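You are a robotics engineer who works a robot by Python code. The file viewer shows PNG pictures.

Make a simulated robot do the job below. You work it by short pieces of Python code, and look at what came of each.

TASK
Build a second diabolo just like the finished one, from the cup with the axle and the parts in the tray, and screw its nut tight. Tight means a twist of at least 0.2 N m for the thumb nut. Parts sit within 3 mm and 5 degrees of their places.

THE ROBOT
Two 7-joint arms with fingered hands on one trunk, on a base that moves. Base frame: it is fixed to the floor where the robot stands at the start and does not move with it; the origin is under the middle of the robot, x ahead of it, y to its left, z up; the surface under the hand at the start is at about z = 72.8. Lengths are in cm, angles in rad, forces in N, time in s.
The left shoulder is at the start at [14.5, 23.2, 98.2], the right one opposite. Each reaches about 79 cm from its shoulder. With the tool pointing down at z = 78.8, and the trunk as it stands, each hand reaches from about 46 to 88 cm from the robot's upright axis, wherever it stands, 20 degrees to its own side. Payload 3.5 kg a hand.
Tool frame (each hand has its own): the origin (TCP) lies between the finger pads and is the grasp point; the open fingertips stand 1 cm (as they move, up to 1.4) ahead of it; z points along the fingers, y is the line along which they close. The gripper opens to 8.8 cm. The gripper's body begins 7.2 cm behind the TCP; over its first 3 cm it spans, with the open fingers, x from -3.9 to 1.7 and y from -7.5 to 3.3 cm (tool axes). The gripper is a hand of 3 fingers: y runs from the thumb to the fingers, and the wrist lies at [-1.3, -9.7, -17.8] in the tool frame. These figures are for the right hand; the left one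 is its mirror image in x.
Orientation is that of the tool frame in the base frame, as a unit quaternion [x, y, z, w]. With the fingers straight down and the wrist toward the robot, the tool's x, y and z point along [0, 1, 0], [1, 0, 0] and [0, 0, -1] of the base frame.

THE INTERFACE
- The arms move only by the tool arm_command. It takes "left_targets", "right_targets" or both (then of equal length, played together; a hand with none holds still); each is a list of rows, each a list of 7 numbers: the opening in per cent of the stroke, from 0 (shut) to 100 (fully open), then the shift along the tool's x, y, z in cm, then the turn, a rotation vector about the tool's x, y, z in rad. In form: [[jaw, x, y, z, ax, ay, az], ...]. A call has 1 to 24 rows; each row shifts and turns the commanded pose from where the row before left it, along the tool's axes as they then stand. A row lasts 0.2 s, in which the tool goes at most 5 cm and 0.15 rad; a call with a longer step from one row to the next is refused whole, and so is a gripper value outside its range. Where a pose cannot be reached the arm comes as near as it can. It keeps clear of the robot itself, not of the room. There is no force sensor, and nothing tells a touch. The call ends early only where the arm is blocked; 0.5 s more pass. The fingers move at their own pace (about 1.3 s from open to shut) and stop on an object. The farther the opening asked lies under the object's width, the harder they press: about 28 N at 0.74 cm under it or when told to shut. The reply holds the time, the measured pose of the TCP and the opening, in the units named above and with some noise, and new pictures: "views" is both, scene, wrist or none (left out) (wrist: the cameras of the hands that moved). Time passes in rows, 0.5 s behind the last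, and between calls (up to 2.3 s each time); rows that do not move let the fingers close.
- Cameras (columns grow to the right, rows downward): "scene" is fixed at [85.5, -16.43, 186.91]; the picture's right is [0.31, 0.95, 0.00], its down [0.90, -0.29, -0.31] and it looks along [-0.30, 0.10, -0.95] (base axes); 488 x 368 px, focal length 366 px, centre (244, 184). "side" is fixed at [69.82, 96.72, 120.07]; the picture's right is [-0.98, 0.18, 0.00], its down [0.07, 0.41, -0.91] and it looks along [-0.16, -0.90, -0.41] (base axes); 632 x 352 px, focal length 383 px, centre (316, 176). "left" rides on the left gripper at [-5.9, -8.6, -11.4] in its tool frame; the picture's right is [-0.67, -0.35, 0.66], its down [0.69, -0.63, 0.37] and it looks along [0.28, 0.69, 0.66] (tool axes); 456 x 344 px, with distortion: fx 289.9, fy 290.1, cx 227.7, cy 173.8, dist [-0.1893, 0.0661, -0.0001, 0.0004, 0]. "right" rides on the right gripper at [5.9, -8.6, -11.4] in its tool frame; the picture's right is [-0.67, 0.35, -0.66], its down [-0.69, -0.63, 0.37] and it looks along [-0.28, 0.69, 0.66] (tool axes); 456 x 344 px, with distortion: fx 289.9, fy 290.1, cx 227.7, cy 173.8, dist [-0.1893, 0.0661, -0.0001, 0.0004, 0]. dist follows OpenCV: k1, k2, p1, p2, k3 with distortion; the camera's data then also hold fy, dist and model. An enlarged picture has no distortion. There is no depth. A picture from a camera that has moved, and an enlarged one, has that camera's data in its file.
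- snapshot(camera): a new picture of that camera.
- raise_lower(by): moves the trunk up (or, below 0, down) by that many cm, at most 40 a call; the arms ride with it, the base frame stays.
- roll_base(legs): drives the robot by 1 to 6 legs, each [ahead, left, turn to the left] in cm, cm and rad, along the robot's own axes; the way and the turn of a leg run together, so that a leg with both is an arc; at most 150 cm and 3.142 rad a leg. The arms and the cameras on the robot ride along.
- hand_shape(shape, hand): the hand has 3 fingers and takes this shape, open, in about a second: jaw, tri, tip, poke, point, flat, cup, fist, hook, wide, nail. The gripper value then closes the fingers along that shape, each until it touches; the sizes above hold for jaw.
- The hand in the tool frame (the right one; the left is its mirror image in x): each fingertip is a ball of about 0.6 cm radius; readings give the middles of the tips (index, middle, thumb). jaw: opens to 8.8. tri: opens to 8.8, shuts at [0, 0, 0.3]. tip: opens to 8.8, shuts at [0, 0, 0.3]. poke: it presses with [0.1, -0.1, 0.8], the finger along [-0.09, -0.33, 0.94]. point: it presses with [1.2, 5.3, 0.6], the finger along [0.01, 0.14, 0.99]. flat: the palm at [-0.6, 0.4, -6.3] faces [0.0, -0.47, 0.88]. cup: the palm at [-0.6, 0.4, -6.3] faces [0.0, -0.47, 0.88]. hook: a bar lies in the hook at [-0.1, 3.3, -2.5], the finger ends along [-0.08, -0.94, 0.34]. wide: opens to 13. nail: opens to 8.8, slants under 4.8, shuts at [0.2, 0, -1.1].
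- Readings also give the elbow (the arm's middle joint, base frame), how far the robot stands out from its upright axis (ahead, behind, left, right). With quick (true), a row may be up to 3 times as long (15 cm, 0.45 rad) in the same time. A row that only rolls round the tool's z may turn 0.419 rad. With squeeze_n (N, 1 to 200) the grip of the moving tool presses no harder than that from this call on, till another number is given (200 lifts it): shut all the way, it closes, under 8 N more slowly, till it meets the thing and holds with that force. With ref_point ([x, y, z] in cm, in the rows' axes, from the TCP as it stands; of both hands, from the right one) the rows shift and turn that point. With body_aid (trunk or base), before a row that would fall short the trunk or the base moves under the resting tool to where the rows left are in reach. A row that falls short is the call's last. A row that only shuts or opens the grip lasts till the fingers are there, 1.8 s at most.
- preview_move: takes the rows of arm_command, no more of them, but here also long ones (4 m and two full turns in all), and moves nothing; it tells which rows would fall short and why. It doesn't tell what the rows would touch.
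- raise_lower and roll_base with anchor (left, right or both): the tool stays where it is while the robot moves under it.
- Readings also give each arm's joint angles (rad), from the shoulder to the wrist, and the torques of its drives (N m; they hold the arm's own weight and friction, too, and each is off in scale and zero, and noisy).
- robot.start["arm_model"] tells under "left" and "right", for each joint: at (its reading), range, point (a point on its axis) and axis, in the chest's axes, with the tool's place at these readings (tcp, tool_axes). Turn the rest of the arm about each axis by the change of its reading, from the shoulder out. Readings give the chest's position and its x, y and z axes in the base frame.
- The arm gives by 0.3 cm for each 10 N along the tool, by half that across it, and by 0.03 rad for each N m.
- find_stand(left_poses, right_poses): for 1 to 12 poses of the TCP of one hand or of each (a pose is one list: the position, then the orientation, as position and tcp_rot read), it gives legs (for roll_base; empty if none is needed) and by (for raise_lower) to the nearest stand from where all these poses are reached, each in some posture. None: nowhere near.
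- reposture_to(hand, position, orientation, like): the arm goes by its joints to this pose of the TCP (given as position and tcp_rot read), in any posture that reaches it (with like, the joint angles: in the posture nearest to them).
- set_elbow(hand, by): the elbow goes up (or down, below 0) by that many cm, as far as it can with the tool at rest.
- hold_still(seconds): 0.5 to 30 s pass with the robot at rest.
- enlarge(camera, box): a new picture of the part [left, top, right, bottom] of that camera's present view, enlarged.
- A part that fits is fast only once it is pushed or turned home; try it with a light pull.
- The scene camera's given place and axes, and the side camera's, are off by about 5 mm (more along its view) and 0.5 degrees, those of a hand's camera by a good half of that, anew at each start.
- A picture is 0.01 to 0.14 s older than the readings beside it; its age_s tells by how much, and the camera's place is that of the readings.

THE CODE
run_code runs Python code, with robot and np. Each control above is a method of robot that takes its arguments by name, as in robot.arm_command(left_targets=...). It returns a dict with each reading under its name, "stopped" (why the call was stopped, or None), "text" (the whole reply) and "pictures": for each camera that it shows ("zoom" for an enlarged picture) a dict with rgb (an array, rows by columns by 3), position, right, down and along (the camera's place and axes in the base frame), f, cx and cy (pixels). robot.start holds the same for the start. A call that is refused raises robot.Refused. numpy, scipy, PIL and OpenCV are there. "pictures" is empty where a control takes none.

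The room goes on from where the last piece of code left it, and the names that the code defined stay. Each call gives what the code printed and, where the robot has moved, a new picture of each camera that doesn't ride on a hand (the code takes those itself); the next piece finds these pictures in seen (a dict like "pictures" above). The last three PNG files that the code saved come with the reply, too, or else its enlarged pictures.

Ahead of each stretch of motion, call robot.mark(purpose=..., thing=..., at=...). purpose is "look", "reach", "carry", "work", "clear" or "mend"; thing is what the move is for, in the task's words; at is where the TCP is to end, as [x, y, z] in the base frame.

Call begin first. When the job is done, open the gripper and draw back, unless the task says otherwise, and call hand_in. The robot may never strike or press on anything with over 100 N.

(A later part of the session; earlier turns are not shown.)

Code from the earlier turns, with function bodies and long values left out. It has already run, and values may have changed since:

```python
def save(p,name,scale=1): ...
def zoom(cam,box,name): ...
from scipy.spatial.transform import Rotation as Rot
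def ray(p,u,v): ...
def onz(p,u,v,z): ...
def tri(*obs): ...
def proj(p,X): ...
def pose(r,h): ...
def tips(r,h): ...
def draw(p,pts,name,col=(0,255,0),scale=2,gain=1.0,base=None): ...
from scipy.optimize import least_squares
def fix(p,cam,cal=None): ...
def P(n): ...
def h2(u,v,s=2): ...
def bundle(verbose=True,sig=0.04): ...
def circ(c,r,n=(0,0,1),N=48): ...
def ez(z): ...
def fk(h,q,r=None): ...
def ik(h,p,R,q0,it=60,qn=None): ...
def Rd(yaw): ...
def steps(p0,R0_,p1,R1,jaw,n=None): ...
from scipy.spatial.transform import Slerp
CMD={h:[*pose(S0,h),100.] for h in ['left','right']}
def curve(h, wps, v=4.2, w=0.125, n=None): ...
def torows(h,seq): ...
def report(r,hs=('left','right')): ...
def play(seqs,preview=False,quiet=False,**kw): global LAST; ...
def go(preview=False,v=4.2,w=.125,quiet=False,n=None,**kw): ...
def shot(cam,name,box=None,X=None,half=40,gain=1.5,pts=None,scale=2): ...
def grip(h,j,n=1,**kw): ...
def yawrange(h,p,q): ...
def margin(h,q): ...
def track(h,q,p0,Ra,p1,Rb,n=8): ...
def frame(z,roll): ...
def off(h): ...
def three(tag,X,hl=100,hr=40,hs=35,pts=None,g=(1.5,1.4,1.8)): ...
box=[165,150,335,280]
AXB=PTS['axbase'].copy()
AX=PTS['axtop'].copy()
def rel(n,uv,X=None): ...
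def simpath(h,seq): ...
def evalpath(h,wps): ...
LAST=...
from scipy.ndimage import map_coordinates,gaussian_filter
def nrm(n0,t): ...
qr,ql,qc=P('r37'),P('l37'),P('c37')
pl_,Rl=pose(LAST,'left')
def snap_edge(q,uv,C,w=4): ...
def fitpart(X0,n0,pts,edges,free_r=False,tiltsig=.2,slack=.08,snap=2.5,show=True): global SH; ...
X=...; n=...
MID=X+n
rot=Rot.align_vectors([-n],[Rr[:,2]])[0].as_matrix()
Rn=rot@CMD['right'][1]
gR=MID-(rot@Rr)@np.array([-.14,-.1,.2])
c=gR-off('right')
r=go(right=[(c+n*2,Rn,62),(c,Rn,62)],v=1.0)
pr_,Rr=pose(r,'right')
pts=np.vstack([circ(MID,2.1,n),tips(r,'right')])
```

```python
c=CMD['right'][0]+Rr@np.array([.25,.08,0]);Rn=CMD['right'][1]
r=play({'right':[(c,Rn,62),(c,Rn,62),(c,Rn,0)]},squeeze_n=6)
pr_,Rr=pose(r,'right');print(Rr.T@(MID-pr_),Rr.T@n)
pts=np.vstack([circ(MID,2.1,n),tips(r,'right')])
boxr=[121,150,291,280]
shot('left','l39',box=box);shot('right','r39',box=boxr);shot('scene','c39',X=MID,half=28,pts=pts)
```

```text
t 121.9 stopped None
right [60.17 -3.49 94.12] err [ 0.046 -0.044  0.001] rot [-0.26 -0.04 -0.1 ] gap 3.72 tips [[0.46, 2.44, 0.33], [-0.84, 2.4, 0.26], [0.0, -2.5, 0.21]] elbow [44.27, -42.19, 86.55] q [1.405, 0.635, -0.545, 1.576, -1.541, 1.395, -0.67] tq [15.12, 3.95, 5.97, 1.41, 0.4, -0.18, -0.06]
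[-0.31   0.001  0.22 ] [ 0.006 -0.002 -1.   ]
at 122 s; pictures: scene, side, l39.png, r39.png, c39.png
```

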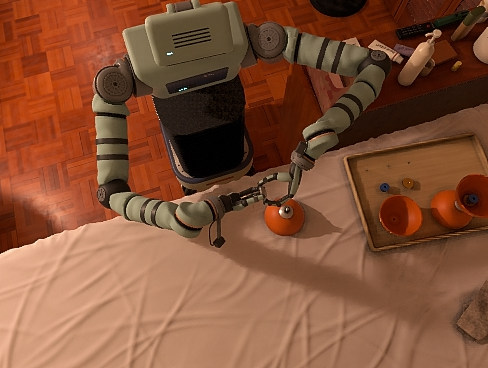

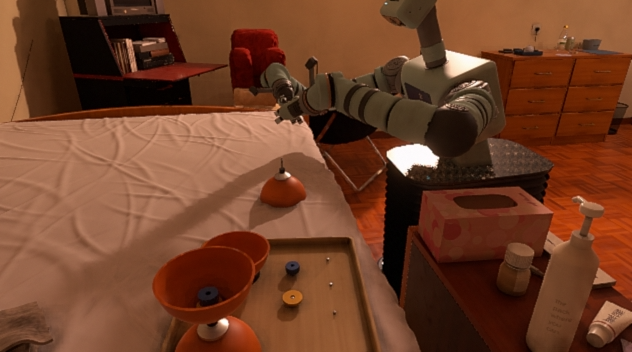

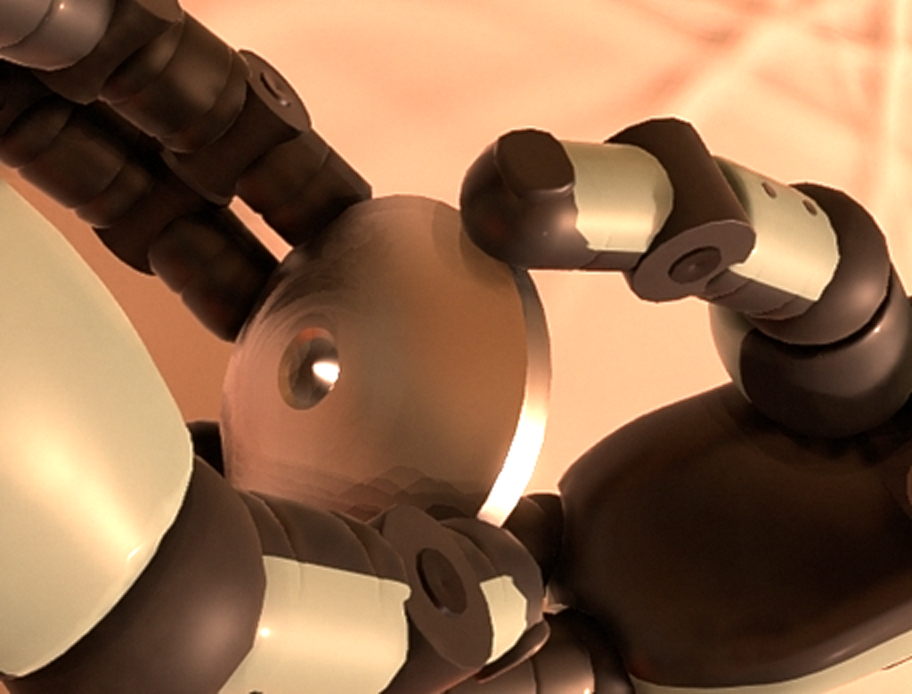

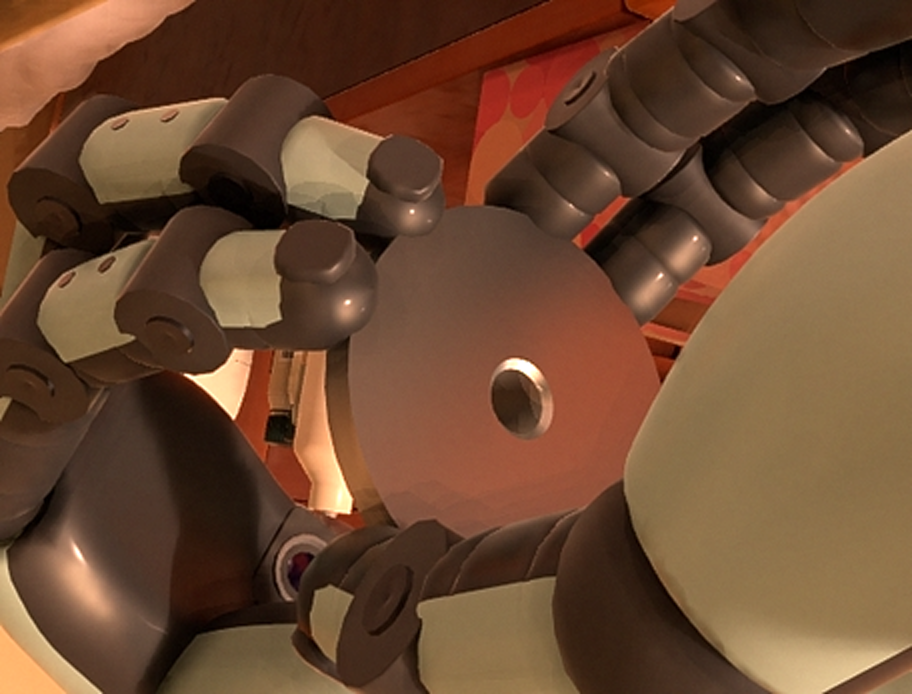

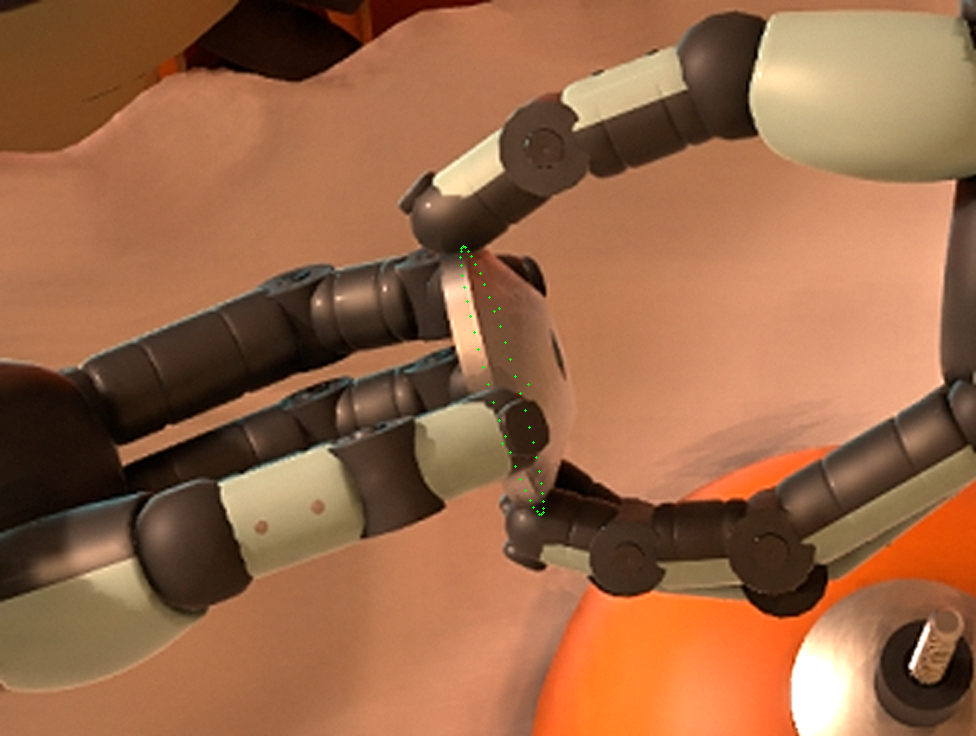

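```python
ql,qr=P('l39'),P('r39')
X1,n1=fitpart(X,n,[(ql,0,309,368)],[(ql,2.1,.8,[(527,360),(522,300),(518,430),(495,492),(400,196)]),(ql,2.1,1.2,[(551,370),(543,300),(537,455)])],tiltsig=.03)
X2,n2=fitpart(X,n,[(qr,1.2,521,398)],[(qr,2.1,1.2,[(480,206),(560,232),(620,298),(655,375),(349,380),(362,450),(385,505)])],tiltsig=.03)
def axial(q,u,v,X,n,r):
    o,d=ray(q,*h2(u,v));s=np.linspace(8,22,1400);Pp=o+np.outer(s,d)-X;h=Pp@n;rr=np.linalg.norm(Pp-np.outer(h,n),axis=1)
    i=np.where(np.diff(np.sign(rr-r)))[0];return h[i].round(2),rr.min().round(2)
for r_ in (2.5,2.65): print('thumb',axial(ql,524,200,X1,n1,r_),'index',axial(qr,528,200,X2,n2,r_),'middle',axial(qr,622,278,X2,n2,r_))
print(Rr.T@(X2+n2-pr_),Rr.T@n2)
```

```text
res [ 0.   -0.    0.    0.   -0.   -0.01  0.    0.   -0.01  0.  ] k -0.0 shifts [[0.0, -0.0, -0.0]]
res [-0.    0.    0.01 -0.02  0.03 -0.01 -0.01  0.   -0.  ] k 0.0 shifts [[0.0, 0.0, -0.0]]
thumb (array([1.53, 1.85]), np.float64(2.5)) index (array([4.29, 0.88]), np.float64(1.77)) middle (array([5.29, 0.99]), np.float64(0.71))
thumb (array([0.68, 2.7 ]), np.float64(2.5)) index (array([4.49, 0.68]), np.float64(1.77)) middle (array([5.43, 0.85]), np.float64(0.71))
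[-0.175 -0.013  0.234] [ 0.002  0.006 -1.   ]
at 122 s; pictures: none, as the robot has not moved
```

```python
robot.mark(purpose='clear',thing='second hub',at=[58,19,93])
c,R=CMD['left'][:2]
r=play({'left':[(c,R,64),(c-R[:,2]*1,R,66),(c-R[:,2]*3,R,68),(c-R[:,2]*5,R,70)]})
report(r,['right'])
shot('right','r40',box=boxr);shot('scene','c40',X=MID,half=28)
YR=12;inR=np.array([-.175,-.01,1.23])
t=AX+ez(.5)-Rd(YR)@inR
wl=[([58.5,19,93],None,80)];wr=[([61.5,-2,92],Slerp([0,1],Rot.from_matrix([CMD['right'][1],Rd(YR)]))(.45).as_matrix(),0),(t+ez(2),Rd(YR),0),(t,None,0)]
go(left=wl,right=wr,preview=True);print(evalpath('right',[w if w[1] is not None else (w[0],Rd(YR),0) for w in wr]))
```

```text
t 124.2 stopped None
left [60.58  1.81 95.43] err [0.075 0.007 0.136] rot [-0.   -0.03 -0.32] gap 6.24 tips [[-0.5, 3.62, 0.35], [0.86, 3.66, 0.3], [-0.07, -3.72, 0.3]] elbow [32.59, 39.2, 100.53] q [1.473, 1.491, -0.848, 2.004, 2.112, -0.75, 1.805] tq [8.18, 5.2, 4.31, -0.31, 0.24, 0.62, -0.1]
t 124.2 stopped None
right [60.18 -3.49 94.11] err [ 0.056 -0.044 -0.009] rot [-0.26 -0.04 -0.1 ] gap 3.5 tips [[0.53, 2.28, 0.32], [-0.92, 2.36, 0.4], [0.02, -2.49, 0.29]] elbow [44.17, -42.59, 86.65] q [1.405, 0.635, -0.545, 1.574, -1.541, 1.395, -0.67] tq [15.21, 3.95, 5.26, 1.87, 0.4, -0.18, -0.04]
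24 rows: every row is in reach
left fingertips at the last pose, as now bent (base frame): [[61.7, 18.6, 91.8], [61.1, 18.9, 90.6], [55.1, 18.4, 94.9]]
right fingertips at the last pose, as now bent (base frame): [[65.2, 5.0, 84.8], [65.6, 3.6, 84.7], [60.5, 3.5, 84.8]]
(0.65, 1.34, 6.3, 89, [2.3, 0.4, -1.6, 1.3, -2.2, 1.3, -2.2])
at 124 s; pictures: scene, side, r40.png, c40.png
```

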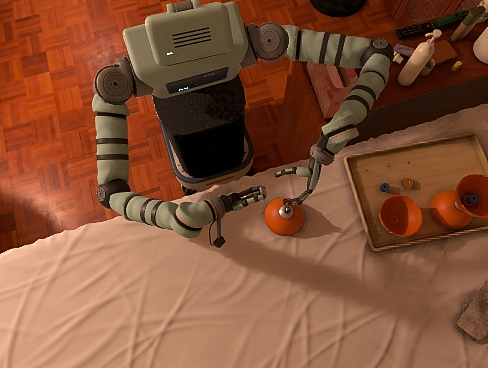

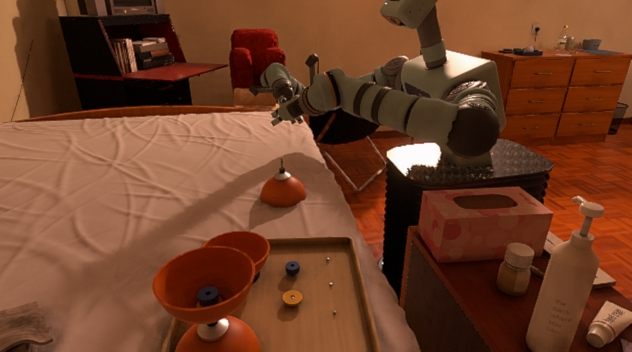

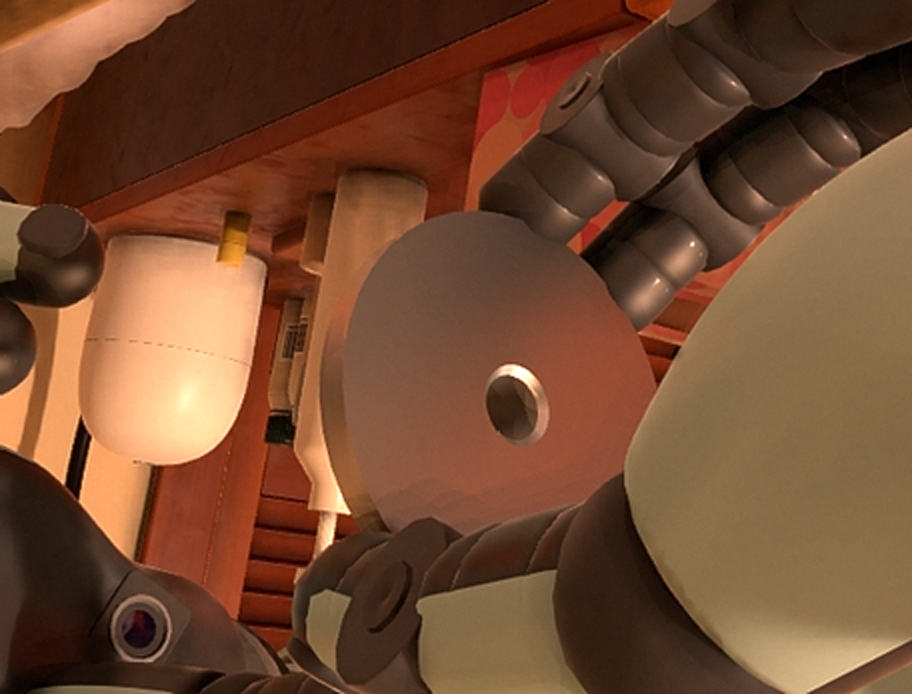

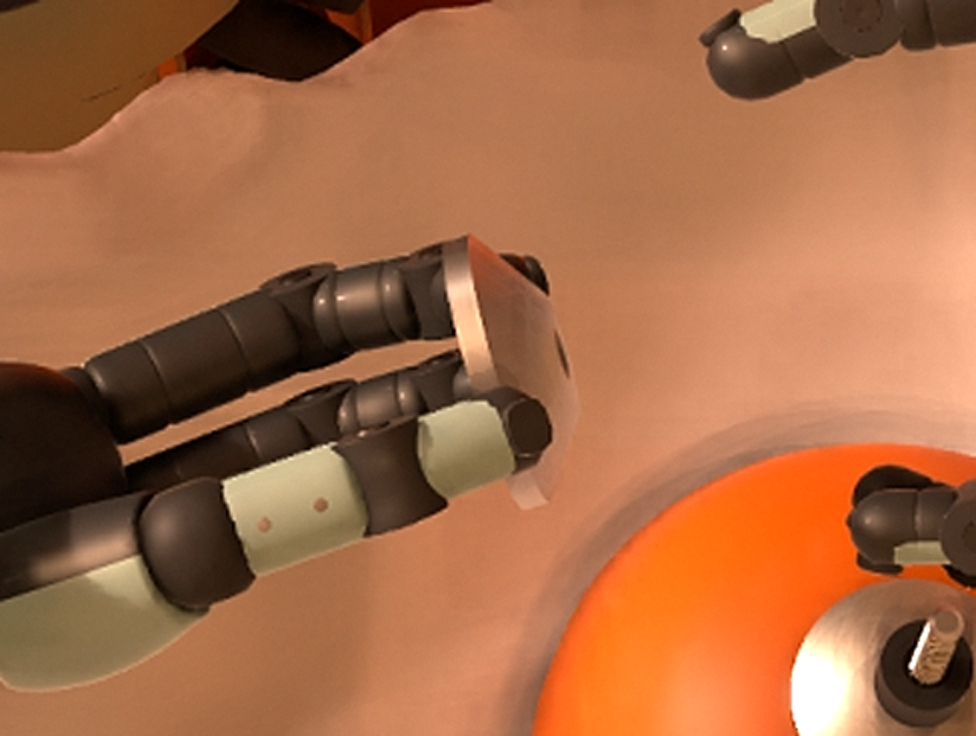

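```python
robot.mark(purpose='carry',thing='second hub',at=[AX[0],AX[1],81.8])
t=AX+ez(.5)-Rd(YR)@inR-np.array([-.05,0,.22])
wr=[([61.5,-2,92],Slerp([0,1],Rot.from_matrix([CMD['right'][1],Rd(YR)]))(.45).as_matrix(),0),(t+ez(2),Rd(YR),0),(t,None,0)]
r=play({'left':curve('left',wl,v=3),'right':curve('right',wr,w=.13)})
p,R=pose(r,'right');X=p+R@inR;n=-R[:,2];print(X-AX)
pts=np.vstack([AX,X,X+1.2*n,circ(X+.8*n,2.1,n),circ(X+1.2*n,2.1,n)])
three('41',AX+ez(.2),pts=pts,hl=45,hr=85,hs=30)
```

```text
t 130.2 stopped None
left [58.43 19.01 93.31] err [-0.07  0.01  0.31] rot [-0.   -0.03 -0.32] gap 7.14 tips [[-0.53, 4.1, 0.3], [0.84, 3.99, 0.27], [-0.02, -4.19, 0.35]] elbow [22.78, 42.84, 102.35] q [0.625, 1.798, -0.223, 1.782, 2.896, -0.948, 1.011] tq [5.4, 8.93, 4.23, -1.2, 0.5, 0.42, 0.01]
right [63.12  3.97 84.91] err [-0.13  -0.118  0.027] rot [-0.47 -0.21 -0.07] gap 3.44 tips [[0.47, 2.25, 0.36], [-0.92, 2.36, 0.4], [0.11, -2.57, 0.27]] elbow [46.23, -26.82, 105.34] q [2.203, 0.367, -1.475, 1.346, -2.374, 1.515, -2.236] tq [14.78, 5.27, 5.56, -1.84, -0.25, -0.19, 0.01]
[-0.076 -0.128  0.309]
at 130 s; pictures: scene, side, l41.png, r41.png, s41.png
```

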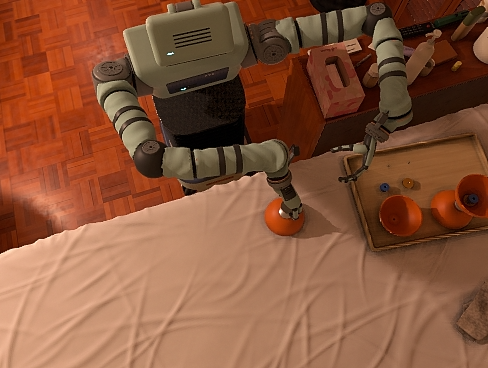

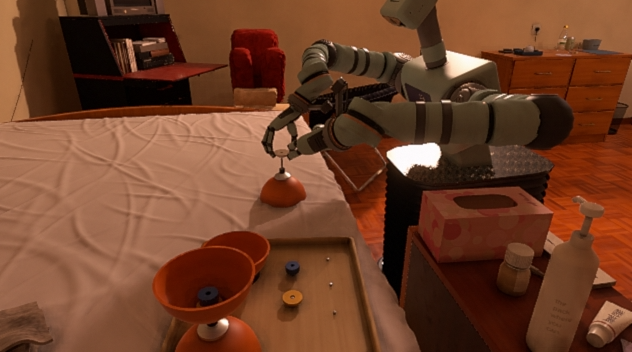

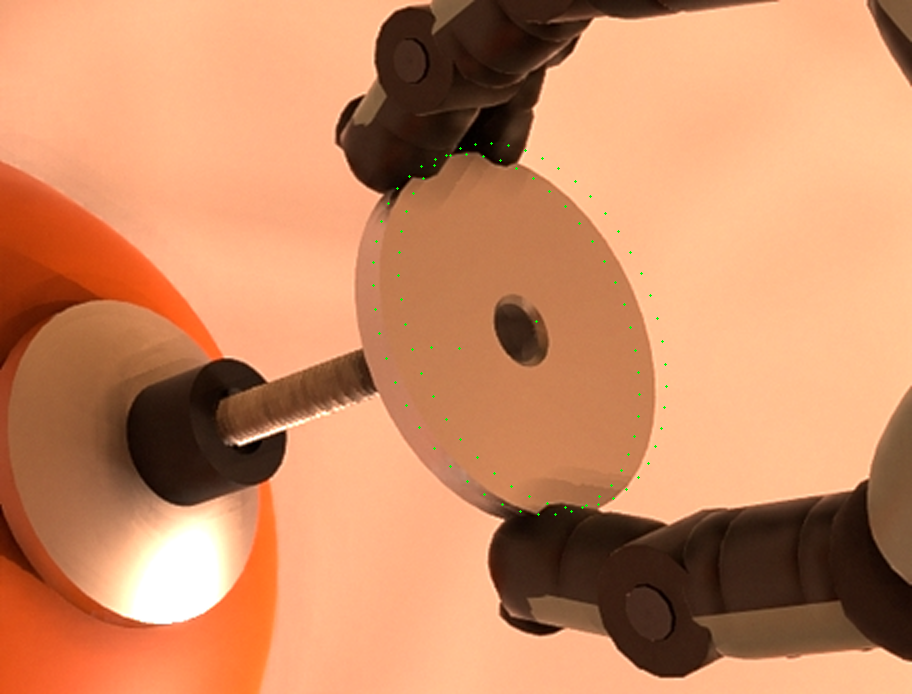

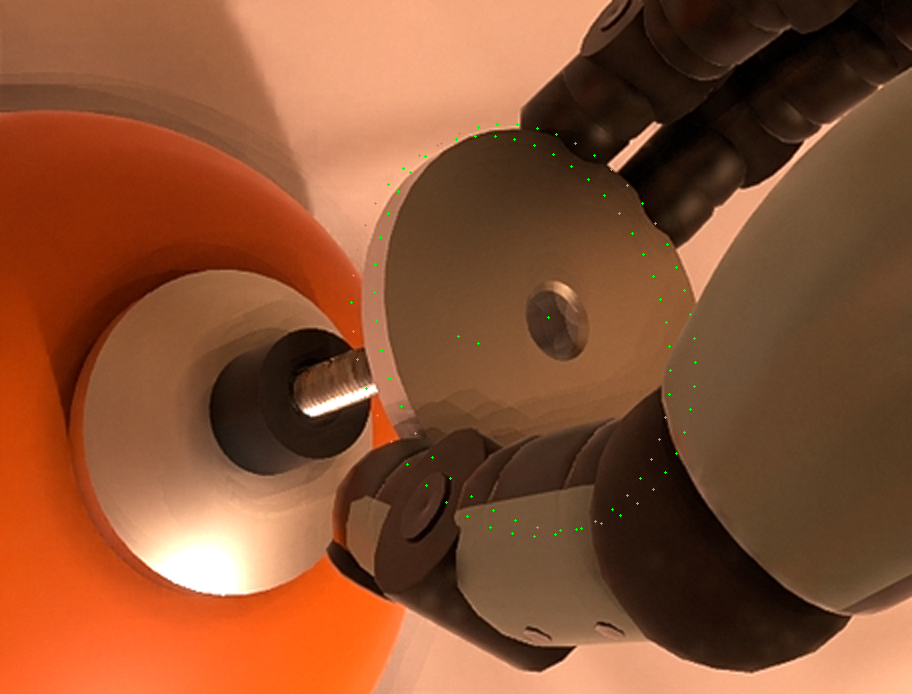

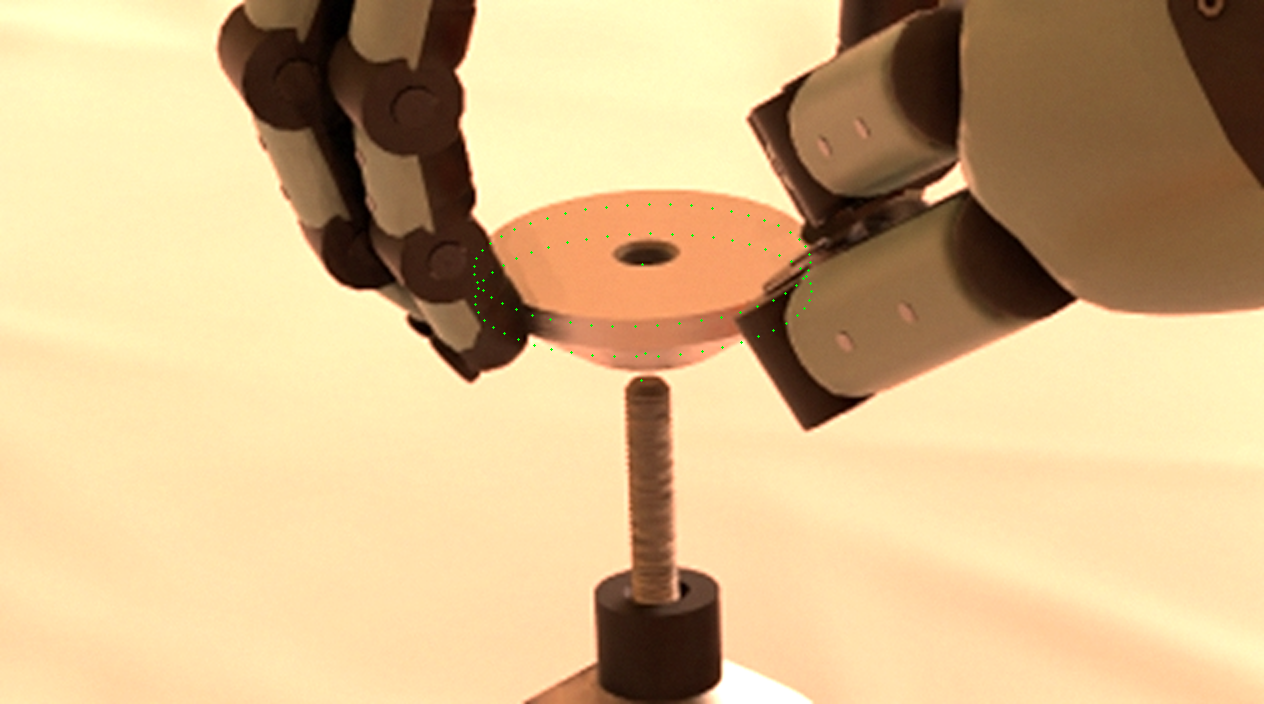

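```python
REF,e=tri((P('l41'),*h2(234,421)),(P('r41'),*h2(311,392)),(P('s41'),*h2(655,592)));print(REF,e)
ql,qr,qs=rel('l41',(234,421),REF),rel('r41',(311,392),REF),rel('s41',(655,592),REF)
AX=REF+ez(2.87);print(proj(qs,AX)*2+.5)
X,n=fitpart(X,n,[(ql,1.2,522,330),(qr,1.2,558,320),(qs,1.2,647,252)],
 [(ql,2.1,1.2,[(381,280),(390,215),(540,178),(610,250),(655,390),(640,470),(430,440),(395,365)]),(qr,2.1,1.2,[(385,290),(398,215),(440,152),(500,129),(685,275),(400,385)]),(qs,2.1,1.2,[(650,190),(560,201),(740,199),(650,319),(570,314),(720,310)])],slack=.03)
print(X-AX,n,R.T@(X-p))
```

```text
[63.147  4.041 80.376] [0.224 0.106 0.133]
l41 shift [ 0.056 -0.148  0.158]
r41 shift [-0.026  0.095 -0.039]
s41 shift [-0.03   0.053 -0.119]
[[645.786 382.284]]
res [-0.02  0.   -0.    0.01 -0.01  0.01 -0.   -0.01  0.    0.    0.    0.   -0.01  0.   -0.    0.   -0.    0.01  0.01  0.01  0.01 -0.    0.01 -0.
  0.   -0.01] k 0.0 shifts [[0.01, -0.01, 0.01], [0.02, -0.0, 0.01], [-0.04, 0.01, -0.03]]
[-0.073 -0.255  0.49 ] [0.013 0.031 0.999] [-0.161 -0.085  1.175]
at 130 s; pictures: none, as the robot has not moved
```

```python
def lateral(obs,z,zr):
    # obs: (cam, axle uv, part uv): horizontal offset of the part from the axle, by bearings only
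    A=[];b=[]
    for q,ua,up in obs:
        o,d1=ray(q,*h2(*ua));_,d2=ray(q,*h2(*up));D=np.linalg.norm((AX-o)[:2])
        a1,a2=np.arctan2(d1[1],d1[0]),np.arctan2(d2[1],d2[0]);A.append([-np.sin(a1),np.cos(a1)]);b.append(D*np.sin(a2-a1))
    A,b=np.array(A),np.array(b);s=np.linalg.lstsq(A,b,rcond=None)[0];print('dirs',A.round(2).tolist(),'b',b,'res',A@s-b);return s
print(lateral([(P('l41'),(345,381),(522,330)),(P('r41'),(350,378),(558,320)),(P('s41'),(648,400),(647,252))],0,0))
print(lateral([(P('l41'),(240,419),(522,330)),(P('r41'),(315,391),(558,320)),(P('s41'),(655,590),(647,252))],0,0))
```

```text
dirs [[0.94, 0.33], [0.38, 0.92], [1.0, -0.07]] b [-0.126 -0.203 -0.068] res [-0.008  0.003  0.006]
[-0.076 -0.185]
dirs [[0.94, 0.33], [0.38, 0.92], [1.0, -0.07]] b [-0.12  -0.207 -0.085] res [-0.019  0.008  0.015]
[-0.083 -0.181]
at 130 s; pictures: none, as the robot has not moved
```

```python
p,R=pose(LAST,'right');tipw=p+R@np.array([-.16,-.08,1.18])
rot=Rot.align_vectors([[0,0,1]],[n])[0].as_matrix()
d=np.array([.09,.21,0])+(rot@(p-tipw)-(p-tipw));Rn=rot@CMD['right'][1];c=CMD['right'][0]+d;want=p+d
r=play({'right':[(c-ez(z),Rn,0) for z in (.1,.3)]});e=pose(r,'right')[0]-want;print(e);e[2]=0
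if np.linalg.norm(e)<.15:
    c=c-e*.7
    r=play({'right':[(c-ez(z),Rn,0) for z in (.5,.75,1.05,1.4,1.8)]});print(pose(r,'right')[0]-want)
three('42',AX-ez(.6),hl=45,hr=85,hs=30)
```

```text
t 131.1 stopped None
right [63.19  4.11 84.59] err [-0.134 -0.152  0.002] rot [-0.21 -0.05 -0.15] gap 3.44 tips [[0.47, 2.25, 0.36], [-0.92, 2.36, 0.4], [-0.02, -2.48, 0.22]] elbow [46.71, -27.4, 105.12] q [2.182, 0.377, -1.466, 1.365, -2.396, 1.487, -2.194] tq [15.01, 5.05, 5.72, -1.76, -0.26, -0.22, -0.01]
[-0.004 -0.034 -0.325]
t 132.5 stopped None
right [63.14  4.3  83.04] err [-0.187  0.015 -0.048] rot [-0.21 -0.05 -0.15] gap 3.47 tips [[0.47, 2.25, 0.36], [-0.92, 2.36, 0.4], [0.01, -2.53, 0.26]] elbow [46.49, -27.34, 104.15] q [2.157, 0.37, -1.48, 1.368, -2.416, 1.466, -2.171] tq [15.17, 5.49, 5.46, -1.91, -0.4, -0.14, -0.03]
[-0.054  0.156 -1.875]
at 132 s; pictures: scene, side, l42.png, r42.png, s42.png
```

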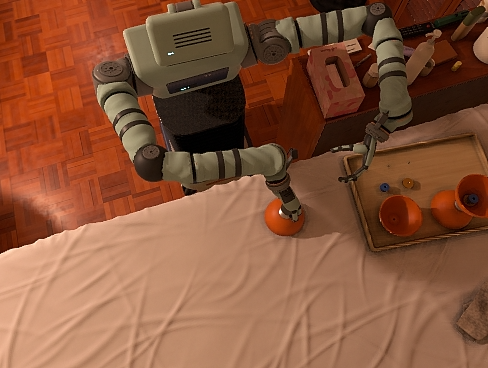

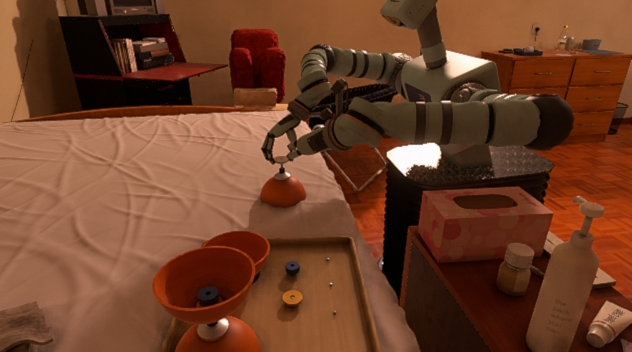

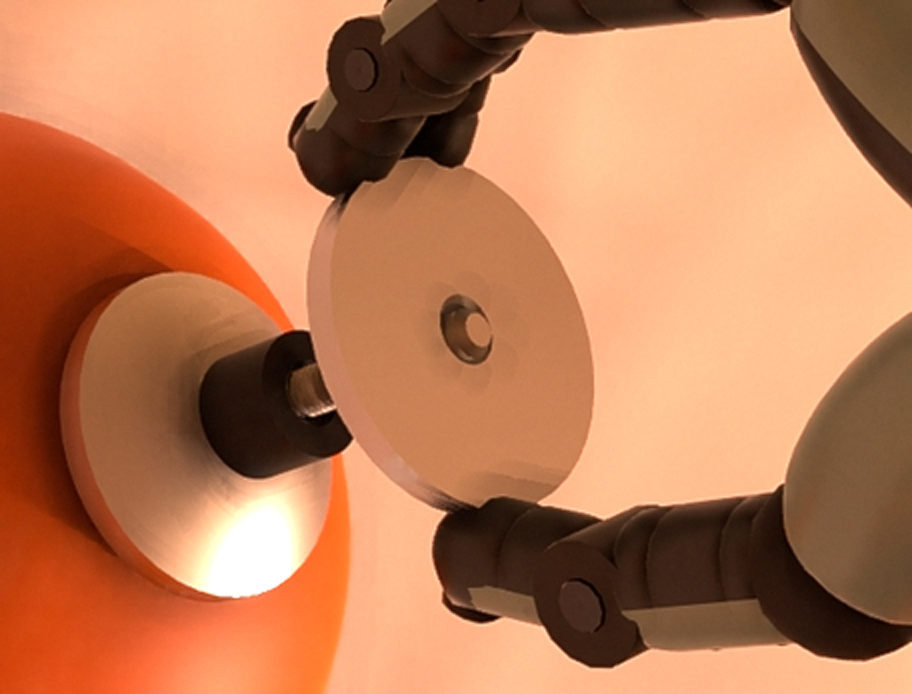

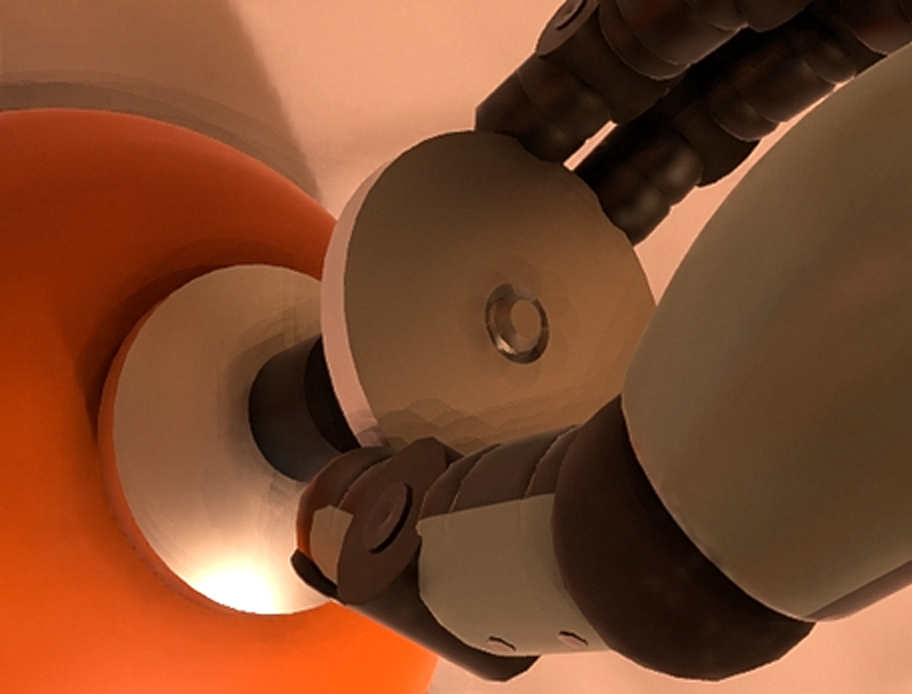

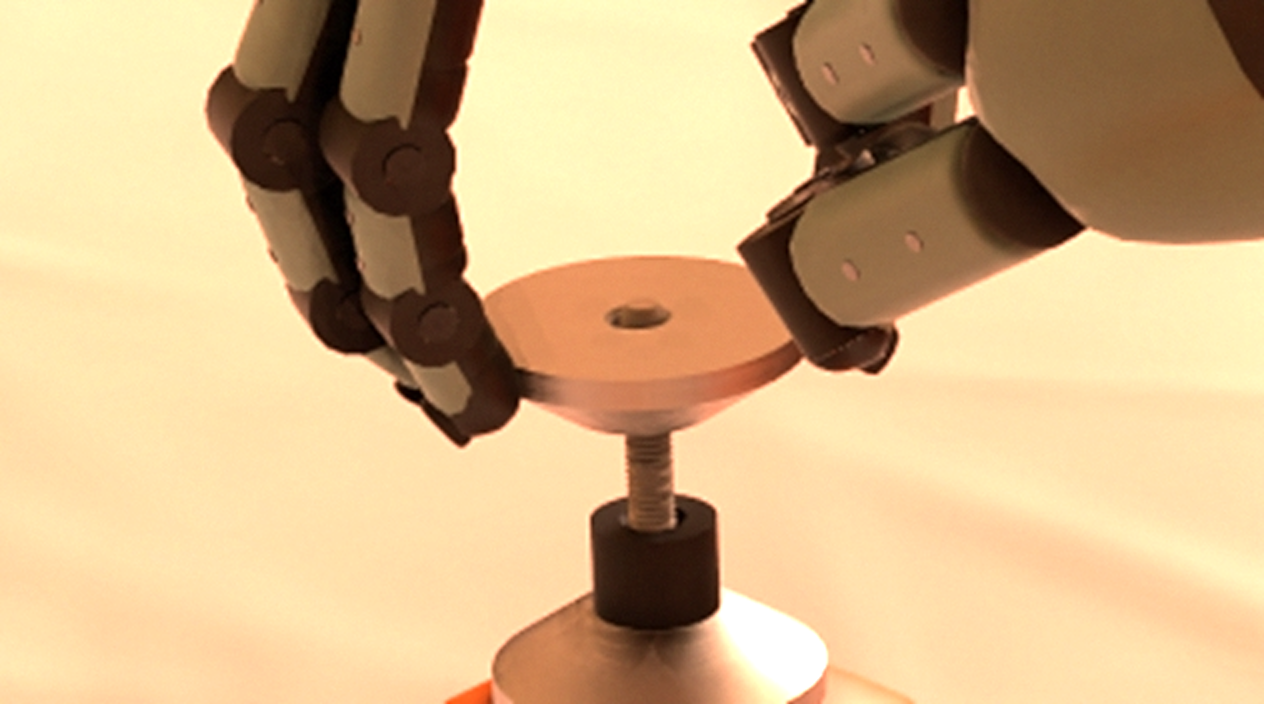

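```python
r=go(right=[(CMD['right'][0]+np.array([.03,-.08,-1.5]),None,0)],v=.7)
robot.mark(purpose='clear',thing='second hub',at=[66.5,-5.5,77])
r=grip('right',64)
shot('side','s43',X=AXB+ez(3),half=30,gain=1.5);shot('left','l43',X=AXB+ez(3),half=45)
def side_frame(A,phi):
    A,phi=np.radians([A,phi]);z=np.array([np.cos(phi)*np.cos(A),np.cos(phi)*np.sin(A),-np.sin(phi)]);y=np.array([np.sin(A),-np.cos(A),0]);return np.stack([np.cross(y,z),y,z],1)
p=CMD['right'][0]
for A in (90,105,120):
    Rh=side_frame(A,30);u=np.array([np.cos(np.radians(A)),np.sin(np.radians(A)),0]);hold=np.array([AX[0],AX[1],75.5])
    print(A,evalpath('right',[(p+ez(4),Rd(12),100),(hold-u*11+ez(7),Rh,100),(hold-u*9+ez(1),Rh,100),(hold,Rh,100)]))
```

```text
t 133.4 stopped None
right [63.27  4.14 81.75] err [-0.087 -0.065  0.162] rot [-0.21 -0.05  0.02] gap 3.47 tips [[0.47, 2.25, 0.36], [-0.92, 2.36, 0.4], [0.01, -2.53, 0.26]] elbow [46.77, -27.69, 103.4] q [2.136, 0.363, -1.494, 1.374, -2.433, 1.45, -2.147] tq [14.57, 6.27, 5.45, -1.91, -0.42, -0.17, -0.07]
t 134.8 stopped None
right [63.34  4.21 81.65] err [-0.017  0.005  0.062] rot [-0.21 -0.05 -0.15] gap 5.83 tips [[0.48, 3.45, 0.49], [-0.87, 3.37, 0.31], [0.0, -3.53, 0.31]] elbow [46.93, -27.37, 103.47] q [2.135, 0.361, -1.496, 1.372, -2.435, 1.449, -2.145] tq [15.1, 5.01, 5.72, -1.47, -0.21, -0.19, 0.04]
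90 None
105 (0.59, 0.32, 6.3, 87, [1.5, 0.6, -1.2, 1.5, -2.3, 0.4, -1.8])
120 None
at 135 s; pictures: scene, side, s43.png, l43.png
```

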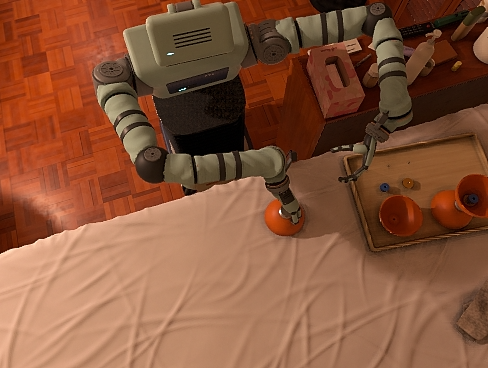

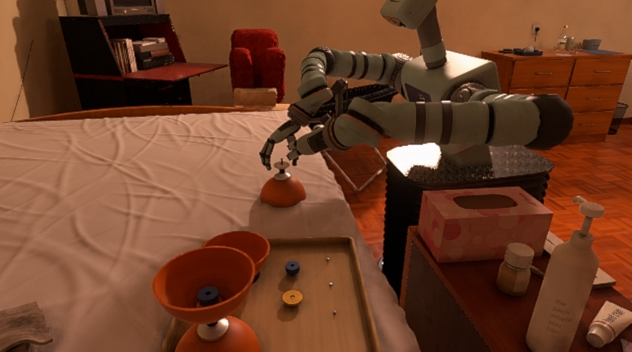

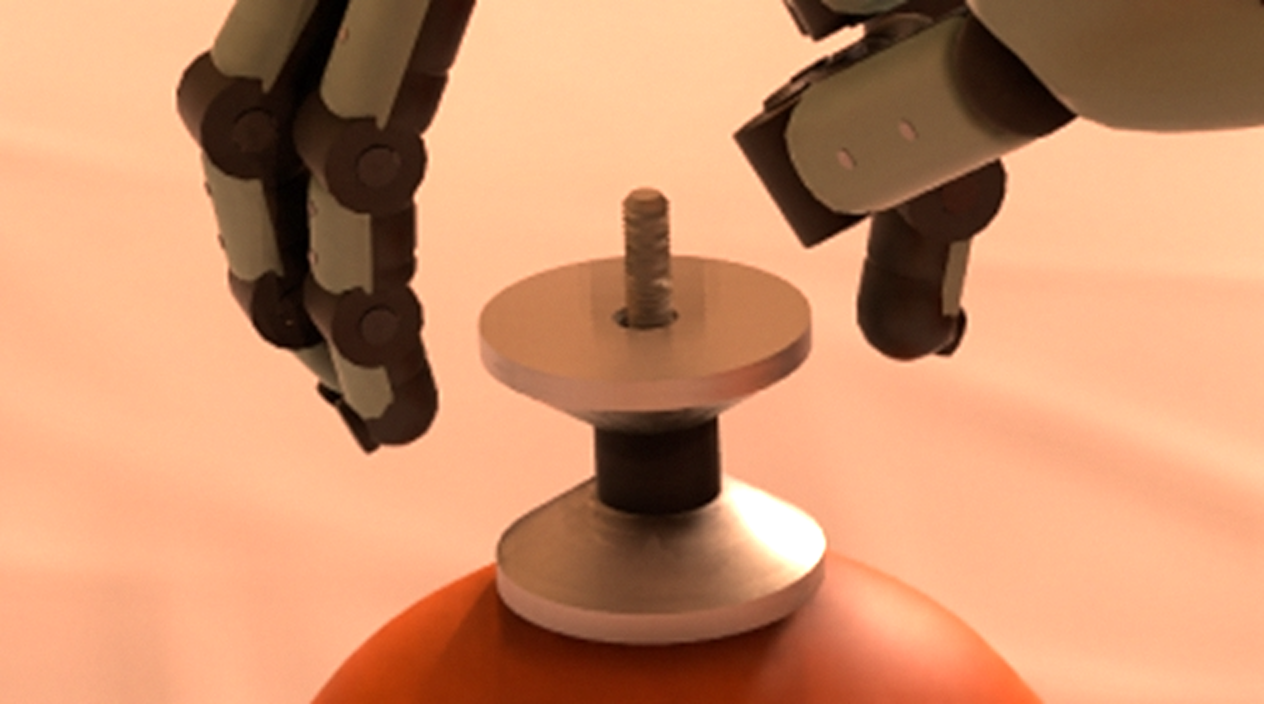

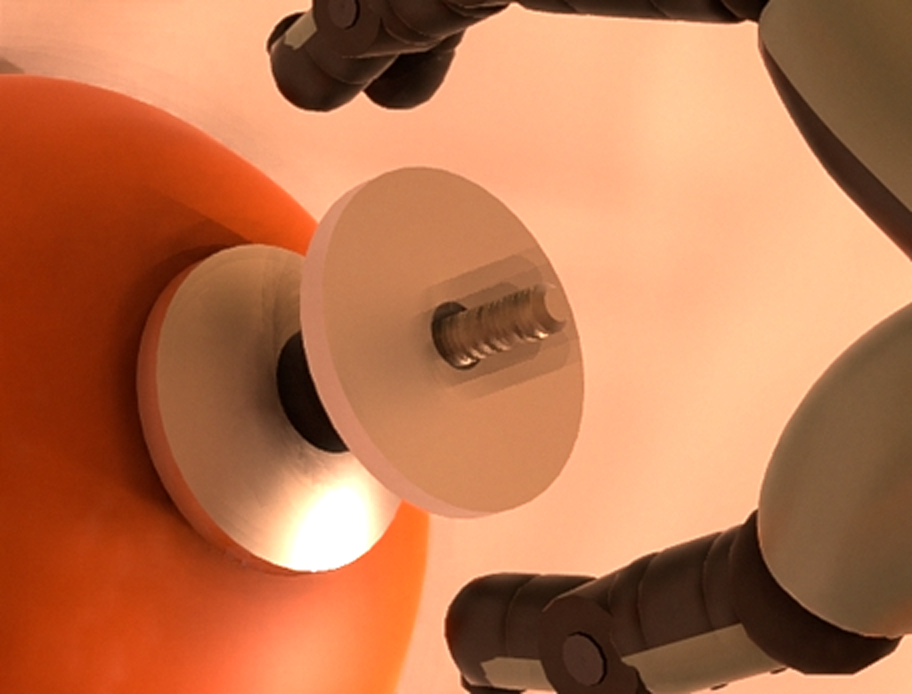

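```python
def evalpath(h,wps,it=25):
    q=np.array(LAST[h+'_joint angles']);m=9;s6=9;dq=0;ez_=200;mx=0
    for p,R,j in curve(h,wps,v=4.9,w=.145):
        q2,e=ik(h,np.array(p,float),R,q,it=it)
        if e>.3: return None,p.round(0),q2.round(1)
        dq+=np.abs(q2-q).sum();mx=max(mx,np.abs(q2-q).max());q=q2;m=min(m,margin(h,q));s6=min(s6,abs(q[5]));ez_=min(ez_,fk(h,q)[2][3][2])
    return round(float(m),2),round(float(s6),2),round(float(dq),1),round(float(mx),2),round(float(ez_)),q.round(1).tolist()
p=CMD['right'][0]
for A in (60,80,100,115,130):
  for phi in (28,):
    Rh=side_frame(A,phi);u=np.array([np.cos(np.radians(A)),np.sin(np.radians(A)),0]);hold=np.array([AX[0],AX[1],75.5])
    print(A,phi,evalpath('right',[(p+ez(4),Rd(12),100),(hold-u*11+ez(7),Rh,100),(hold-u*9+ez(1),Rh,100),(hold,Rh,100)]))
```

```text
60 28 (None, array([59., -3., 84.]), array([ 2.4,  0.7, -1.9,  2.1, -2.8,  1.2, -0.5]))
80 28 (None, array([61., -6., 83.]), array([ 1.6,  1. , -1.3,  2.1, -2.8,  1. , -1.1]))
100 28 (0.33, 0.29, 6.2, 0.15, 83, [1.4, 0.5, -1.1, 1.5, -2.5, 0.5, -1.6])
115 28 (None, array([67., -4., 77.]), array([ 1.3,  0.6, -0.8,  1.3, -1.5,  0.8, -3. ]))
130 28 (None, array([69., -3., 84.]), array([ 1.7,  0.6, -1. ,  1.1, -1.5,  1.1, -3. ]))
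at 135 s; pictures: none, as the robot has not moved
```

```python
def pitchf(A,phi): return Rd(A)@Rot.from_euler('x',-(90-phi),degrees=True).as_matrix()
p=CMD['right'][0]
for A in (0,20,40,60):
  for phi in (40,50):
    Rh=pitchf(A,phi);u=np.array([np.cos(np.radians(A)),np.sin(np.radians(A)),0]);hold=np.array([AX[0],AX[1],78.])-u*4
    print(A,phi,evalpath('right',[(p+ez(4),Rd(12),100),(hold-u*6+ez(7),Rh,100),(hold-u*6+ez(2),Rh,100),(hold,Rh,100)]))
```

```text
0 40 (0.13, 1.36, 5.9, 0.23, 106, [2.6, -0.3, -2.3, 1.6, -2.7, 1.7, -0.9])
0 50 (0.2, 1.37, 5.3, 0.24, 106, [2.6, -0.1, -2.3, 1.6, -2.6, 1.6, -1.0])
20 40 (None, array([55.,  1., 85.]), array([ 2.9,  0.2, -2.3,  2.1, -2.8,  1.4, -0.8]))
20 50 (None, array([54.,  1., 85.]), array([ 2.9,  0.2, -2.2,  2.1, -2.8,  1.4, -0.8]))
40 40 (None, array([58., -0., 85.]), array([ 2.6,  0.6, -2.1,  2.1, -2.8,  1.1, -1.1]))
40 50 (None, array([57., -1., 85.]), array([ 2.5,  0.7, -2. ,  2.1, -2.8,  1.1, -1.3]))
60 40 (None, array([60., -1., 85.]), array([ 1.9,  0.8, -1.5,  2. , -2.8,  1. , -1.8]))
60 50 (None, array([59., -4., 85.]), array([ 1.6,  0.9, -1.2,  2.1, -2.8,  0.9, -2.3]))
at 135 s; pictures: none, as the robot has not moved
```

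```python
HM=[((.1,-.1,.25),.55),((.2,.4,-1),.65),((.35,1.3,-3),.75),((.5,2.4,-6.8),1.0),((-.9,2.6,-2.7),.75),((-.8,0,-3),.7),((0,-3.8,-3),.9),((-1,-2,-8.5),2.6),((-1.3,-6,-12.9),3.9),((-1.3,-9.7,-17.8),5),((5.9,-8.6,-11.4),2.5)]
prof=np.array([(r_,81.7+5.75*(1-np.sqrt(max(0,1-(max(r_-1.5,0)/4.8)**2)))**1.0) for r_ in np.linspace(0,6.25,40)]+[(6.25,87.5)])
def clear(p,R):
    cu=bed=orb=99
    for x,rad in HM:
        w=p+R@np.array(x);rr=np.linalg.norm((w-AX)[:2]);cu=min(cu,np.hypot(prof[:,0]-rr,prof[:,1]-w[2]).min()-rad);bed=min(bed,w[2]-rad-72.4)
        orb=min(orb,np.hypot(max(rr-13,0),max(93-w[2],0))-rad,np.hypot(max(rr-15,0),max(97-w[2],0))-rad)
    return round(cu,1),round(bed,1),round(orb,1)
p=CMD['right'][0]
for A in (90,105,120):
  for phi in (25,38):
    for rho in (15,40):
        Rh=side_frame(A,phi)@Rot.from_euler('z',rho,degrees=True).as_matrix();u=np.array([np.cos(np.radians(A)),np.sin(np.radians(A)),0]);hold=np.array([AX[0],AX[1],77.9])-u*3.7-Rh@np.array([.1,-.1,.25])
        print(A,phi,rho,Rh[:,1].round(2),clear(hold,Rh),evalpath('right',[(p+ez(4),Rd(12),100),(hold-u*7+ez(7),Rh,100),(hold-u*7+ez(0),Rh,100),(hold,Rh,100)]))
```

```text
90 25 15 [ 0.97 -0.11 -0.23] (np.float64(3.1), np.float64(4.5), np.float64(0.6)) (0.04, 0.69, 6.5, 0.15, 86, [1.4, 0.7, -1.1, 1.8, -2.8, 0.8, -1.1])
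90 25 40 [ 0.77 -0.27 -0.58] (np.float64(1.6), np.float64(3.7), np.float64(-1.3)) (0.43, 0.78, 5.7, 0.15, 96, [1.8, 0.7, -1.4, 1.7, -2.4, 0.8, -0.7])
90 38 15 [ 0.97 -0.16 -0.2 ] (np.float64(2.4), np.float64(5.0), np.float64(-0.7)) (0.16, 0.83, 5.4, 0.15, 96, [1.8, 0.7, -1.4, 1.8, -2.7, 0.9, -1.0])
90 38 40 [ 0.77 -0.4  -0.51] (np.float64(0.8), np.float64(4.6), np.float64(-2.4)) (0.55, 0.98, 4.9, 0.15, 100, [2.0, 0.7, -1.6, 1.7, -2.3, 1.0, -0.8])
105 25 15 [ 0.96  0.14 -0.23] (np.float64(3.1), np.float64(4.5), np.float64(0.6)) (0.58, 0.39, 5.7, 0.26, 91, [1.6, 0.7, -1.3, 1.6, -2.1, 0.4, -1.5])
105 25 40 [ 0.81 -0.06 -0.58] (np.float64(1.6), np.float64(3.7), np.float64(-1.3)) (0.58, 0.73, 4.9, 0.15, 94, [1.7, 0.7, -1.4, 1.5, -1.9, 0.7, -1.4])
105 38 15 [ 0.97  0.1  -0.2 ] (np.float64(2.4), np.float64(5.0), np.float64(-0.7)) (0.57, 0.56, 5.0, 0.14, 95, [1.8, 0.7, -1.4, 1.6, -2.2, 0.6, -1.5])
105 38 40 [ 0.84 -0.18 -0.51] (np.float64(0.8), np.float64(4.6), np.float64(-2.4)) (0.58, 0.89, 4.4, 0.15, 98, [1.9, 0.7, -1.5, 1.5, -2.0, 0.9, -1.3])
120 25 15 [ 0.89  0.39 -0.23] (np.float64(3.1), np.float64(4.5), np.float64(0.6)) (0.14, 0.77, 5.9, 0.15, 87, [1.5, 0.6, -1.0, 1.3, -1.5, 0.8, -2.6])
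120 25 40 [ 0.8   0.15 -0.58] (np.float64(1.6), np.float64(3.7), np.float64(-1.3)) (0.58, 0.91, 4.3, 0.15, 92, [1.7, 0.6, -1.2, 1.2, -1.6, 0.9, -2.1])
120 38 15 [ 0.92  0.34 -0.2 ] (np.float64(2.4), np.float64(5.0), np.float64(-0.7)) (0.32, 0.71, 5.0, 0.17, 92, [1.7, 0.6, -1.2, 1.3, -1.6, 0.7, -2.4])
120 38 40 [ 0.86  0.04 -0.51] (np.float64(0.8), np.float64(4.6), np.float64(-2.4)) (0.58, 0.95, 3.7, 0.15, 96, [1.8, 0.6, -1.4, 1.3, -1.7, 0.9, -2.0])
at 135 s; pictures: none, as the robot has not moved
```

```python
AH,phi,rho=108,27,22
RHOLD=side_frame(AH,phi)@Rot.from_euler('z',rho,degrees=True).as_matrix();UH=np.array([np.cos(np.radians(AH)),np.sin(np.radians(AH)),0])
hold=np.array([AX[0],AX[1],77.9])-UH*3.7-RHOLD@np.array([.1,-.1,.25]);print(clear(hold,RHOLD))
wr=[(p+ez(3.8),Rd(12),64),(hold-UH*5.5+ez(6),Slerp([0,1],Rot.from_matrix([Rd(12),RHOLD]))(.7).as_matrix(),60),(hold-UH*6,RHOLD,55)]
pv=go(right=wr,preview=True)
if 'every row is in reach' in pv['text']:
    robot.mark(purpose='clear',thing='second hub',at=list(hold-UH*6))
    r=go(right=wr)
shot('right','r44');shot('scene','c44',box=[368,188,434,244]);shot('side','s44',box=[195,222,285,285],gain=2)
```

```text
(np.float64(2.5), np.float64(4.4), np.float64(-0.3))
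12 rows: every row is in reach
right fingertips at the last pose, as now bent (base frame): [[69.3, -4.5, 77.1], [69.0, -5.2, 75.9], [62.8, -5.7, 79.0]]
t 137.6 stopped None
right [66.32 -5.81 77.88] err [ 0.036 -0.374 -0.018] rot [-0.26 -0.12  0.28] gap 4.88 tips [[0.59, 2.92, 0.25], [-0.88, 3.12, 0.29], [-0.01, -3.1, 0.39]] elbow [43.14, -45.02, 86.62] q [1.375, 0.735, -0.908, 1.529, -1.963, 0.836, -2.059] tq [14.56, 4.63, 6.61, 1.65, 0.14, -0.47, -0.03]
at 138 s; pictures: scene, side, r44.png, c44.png, s44.png
```

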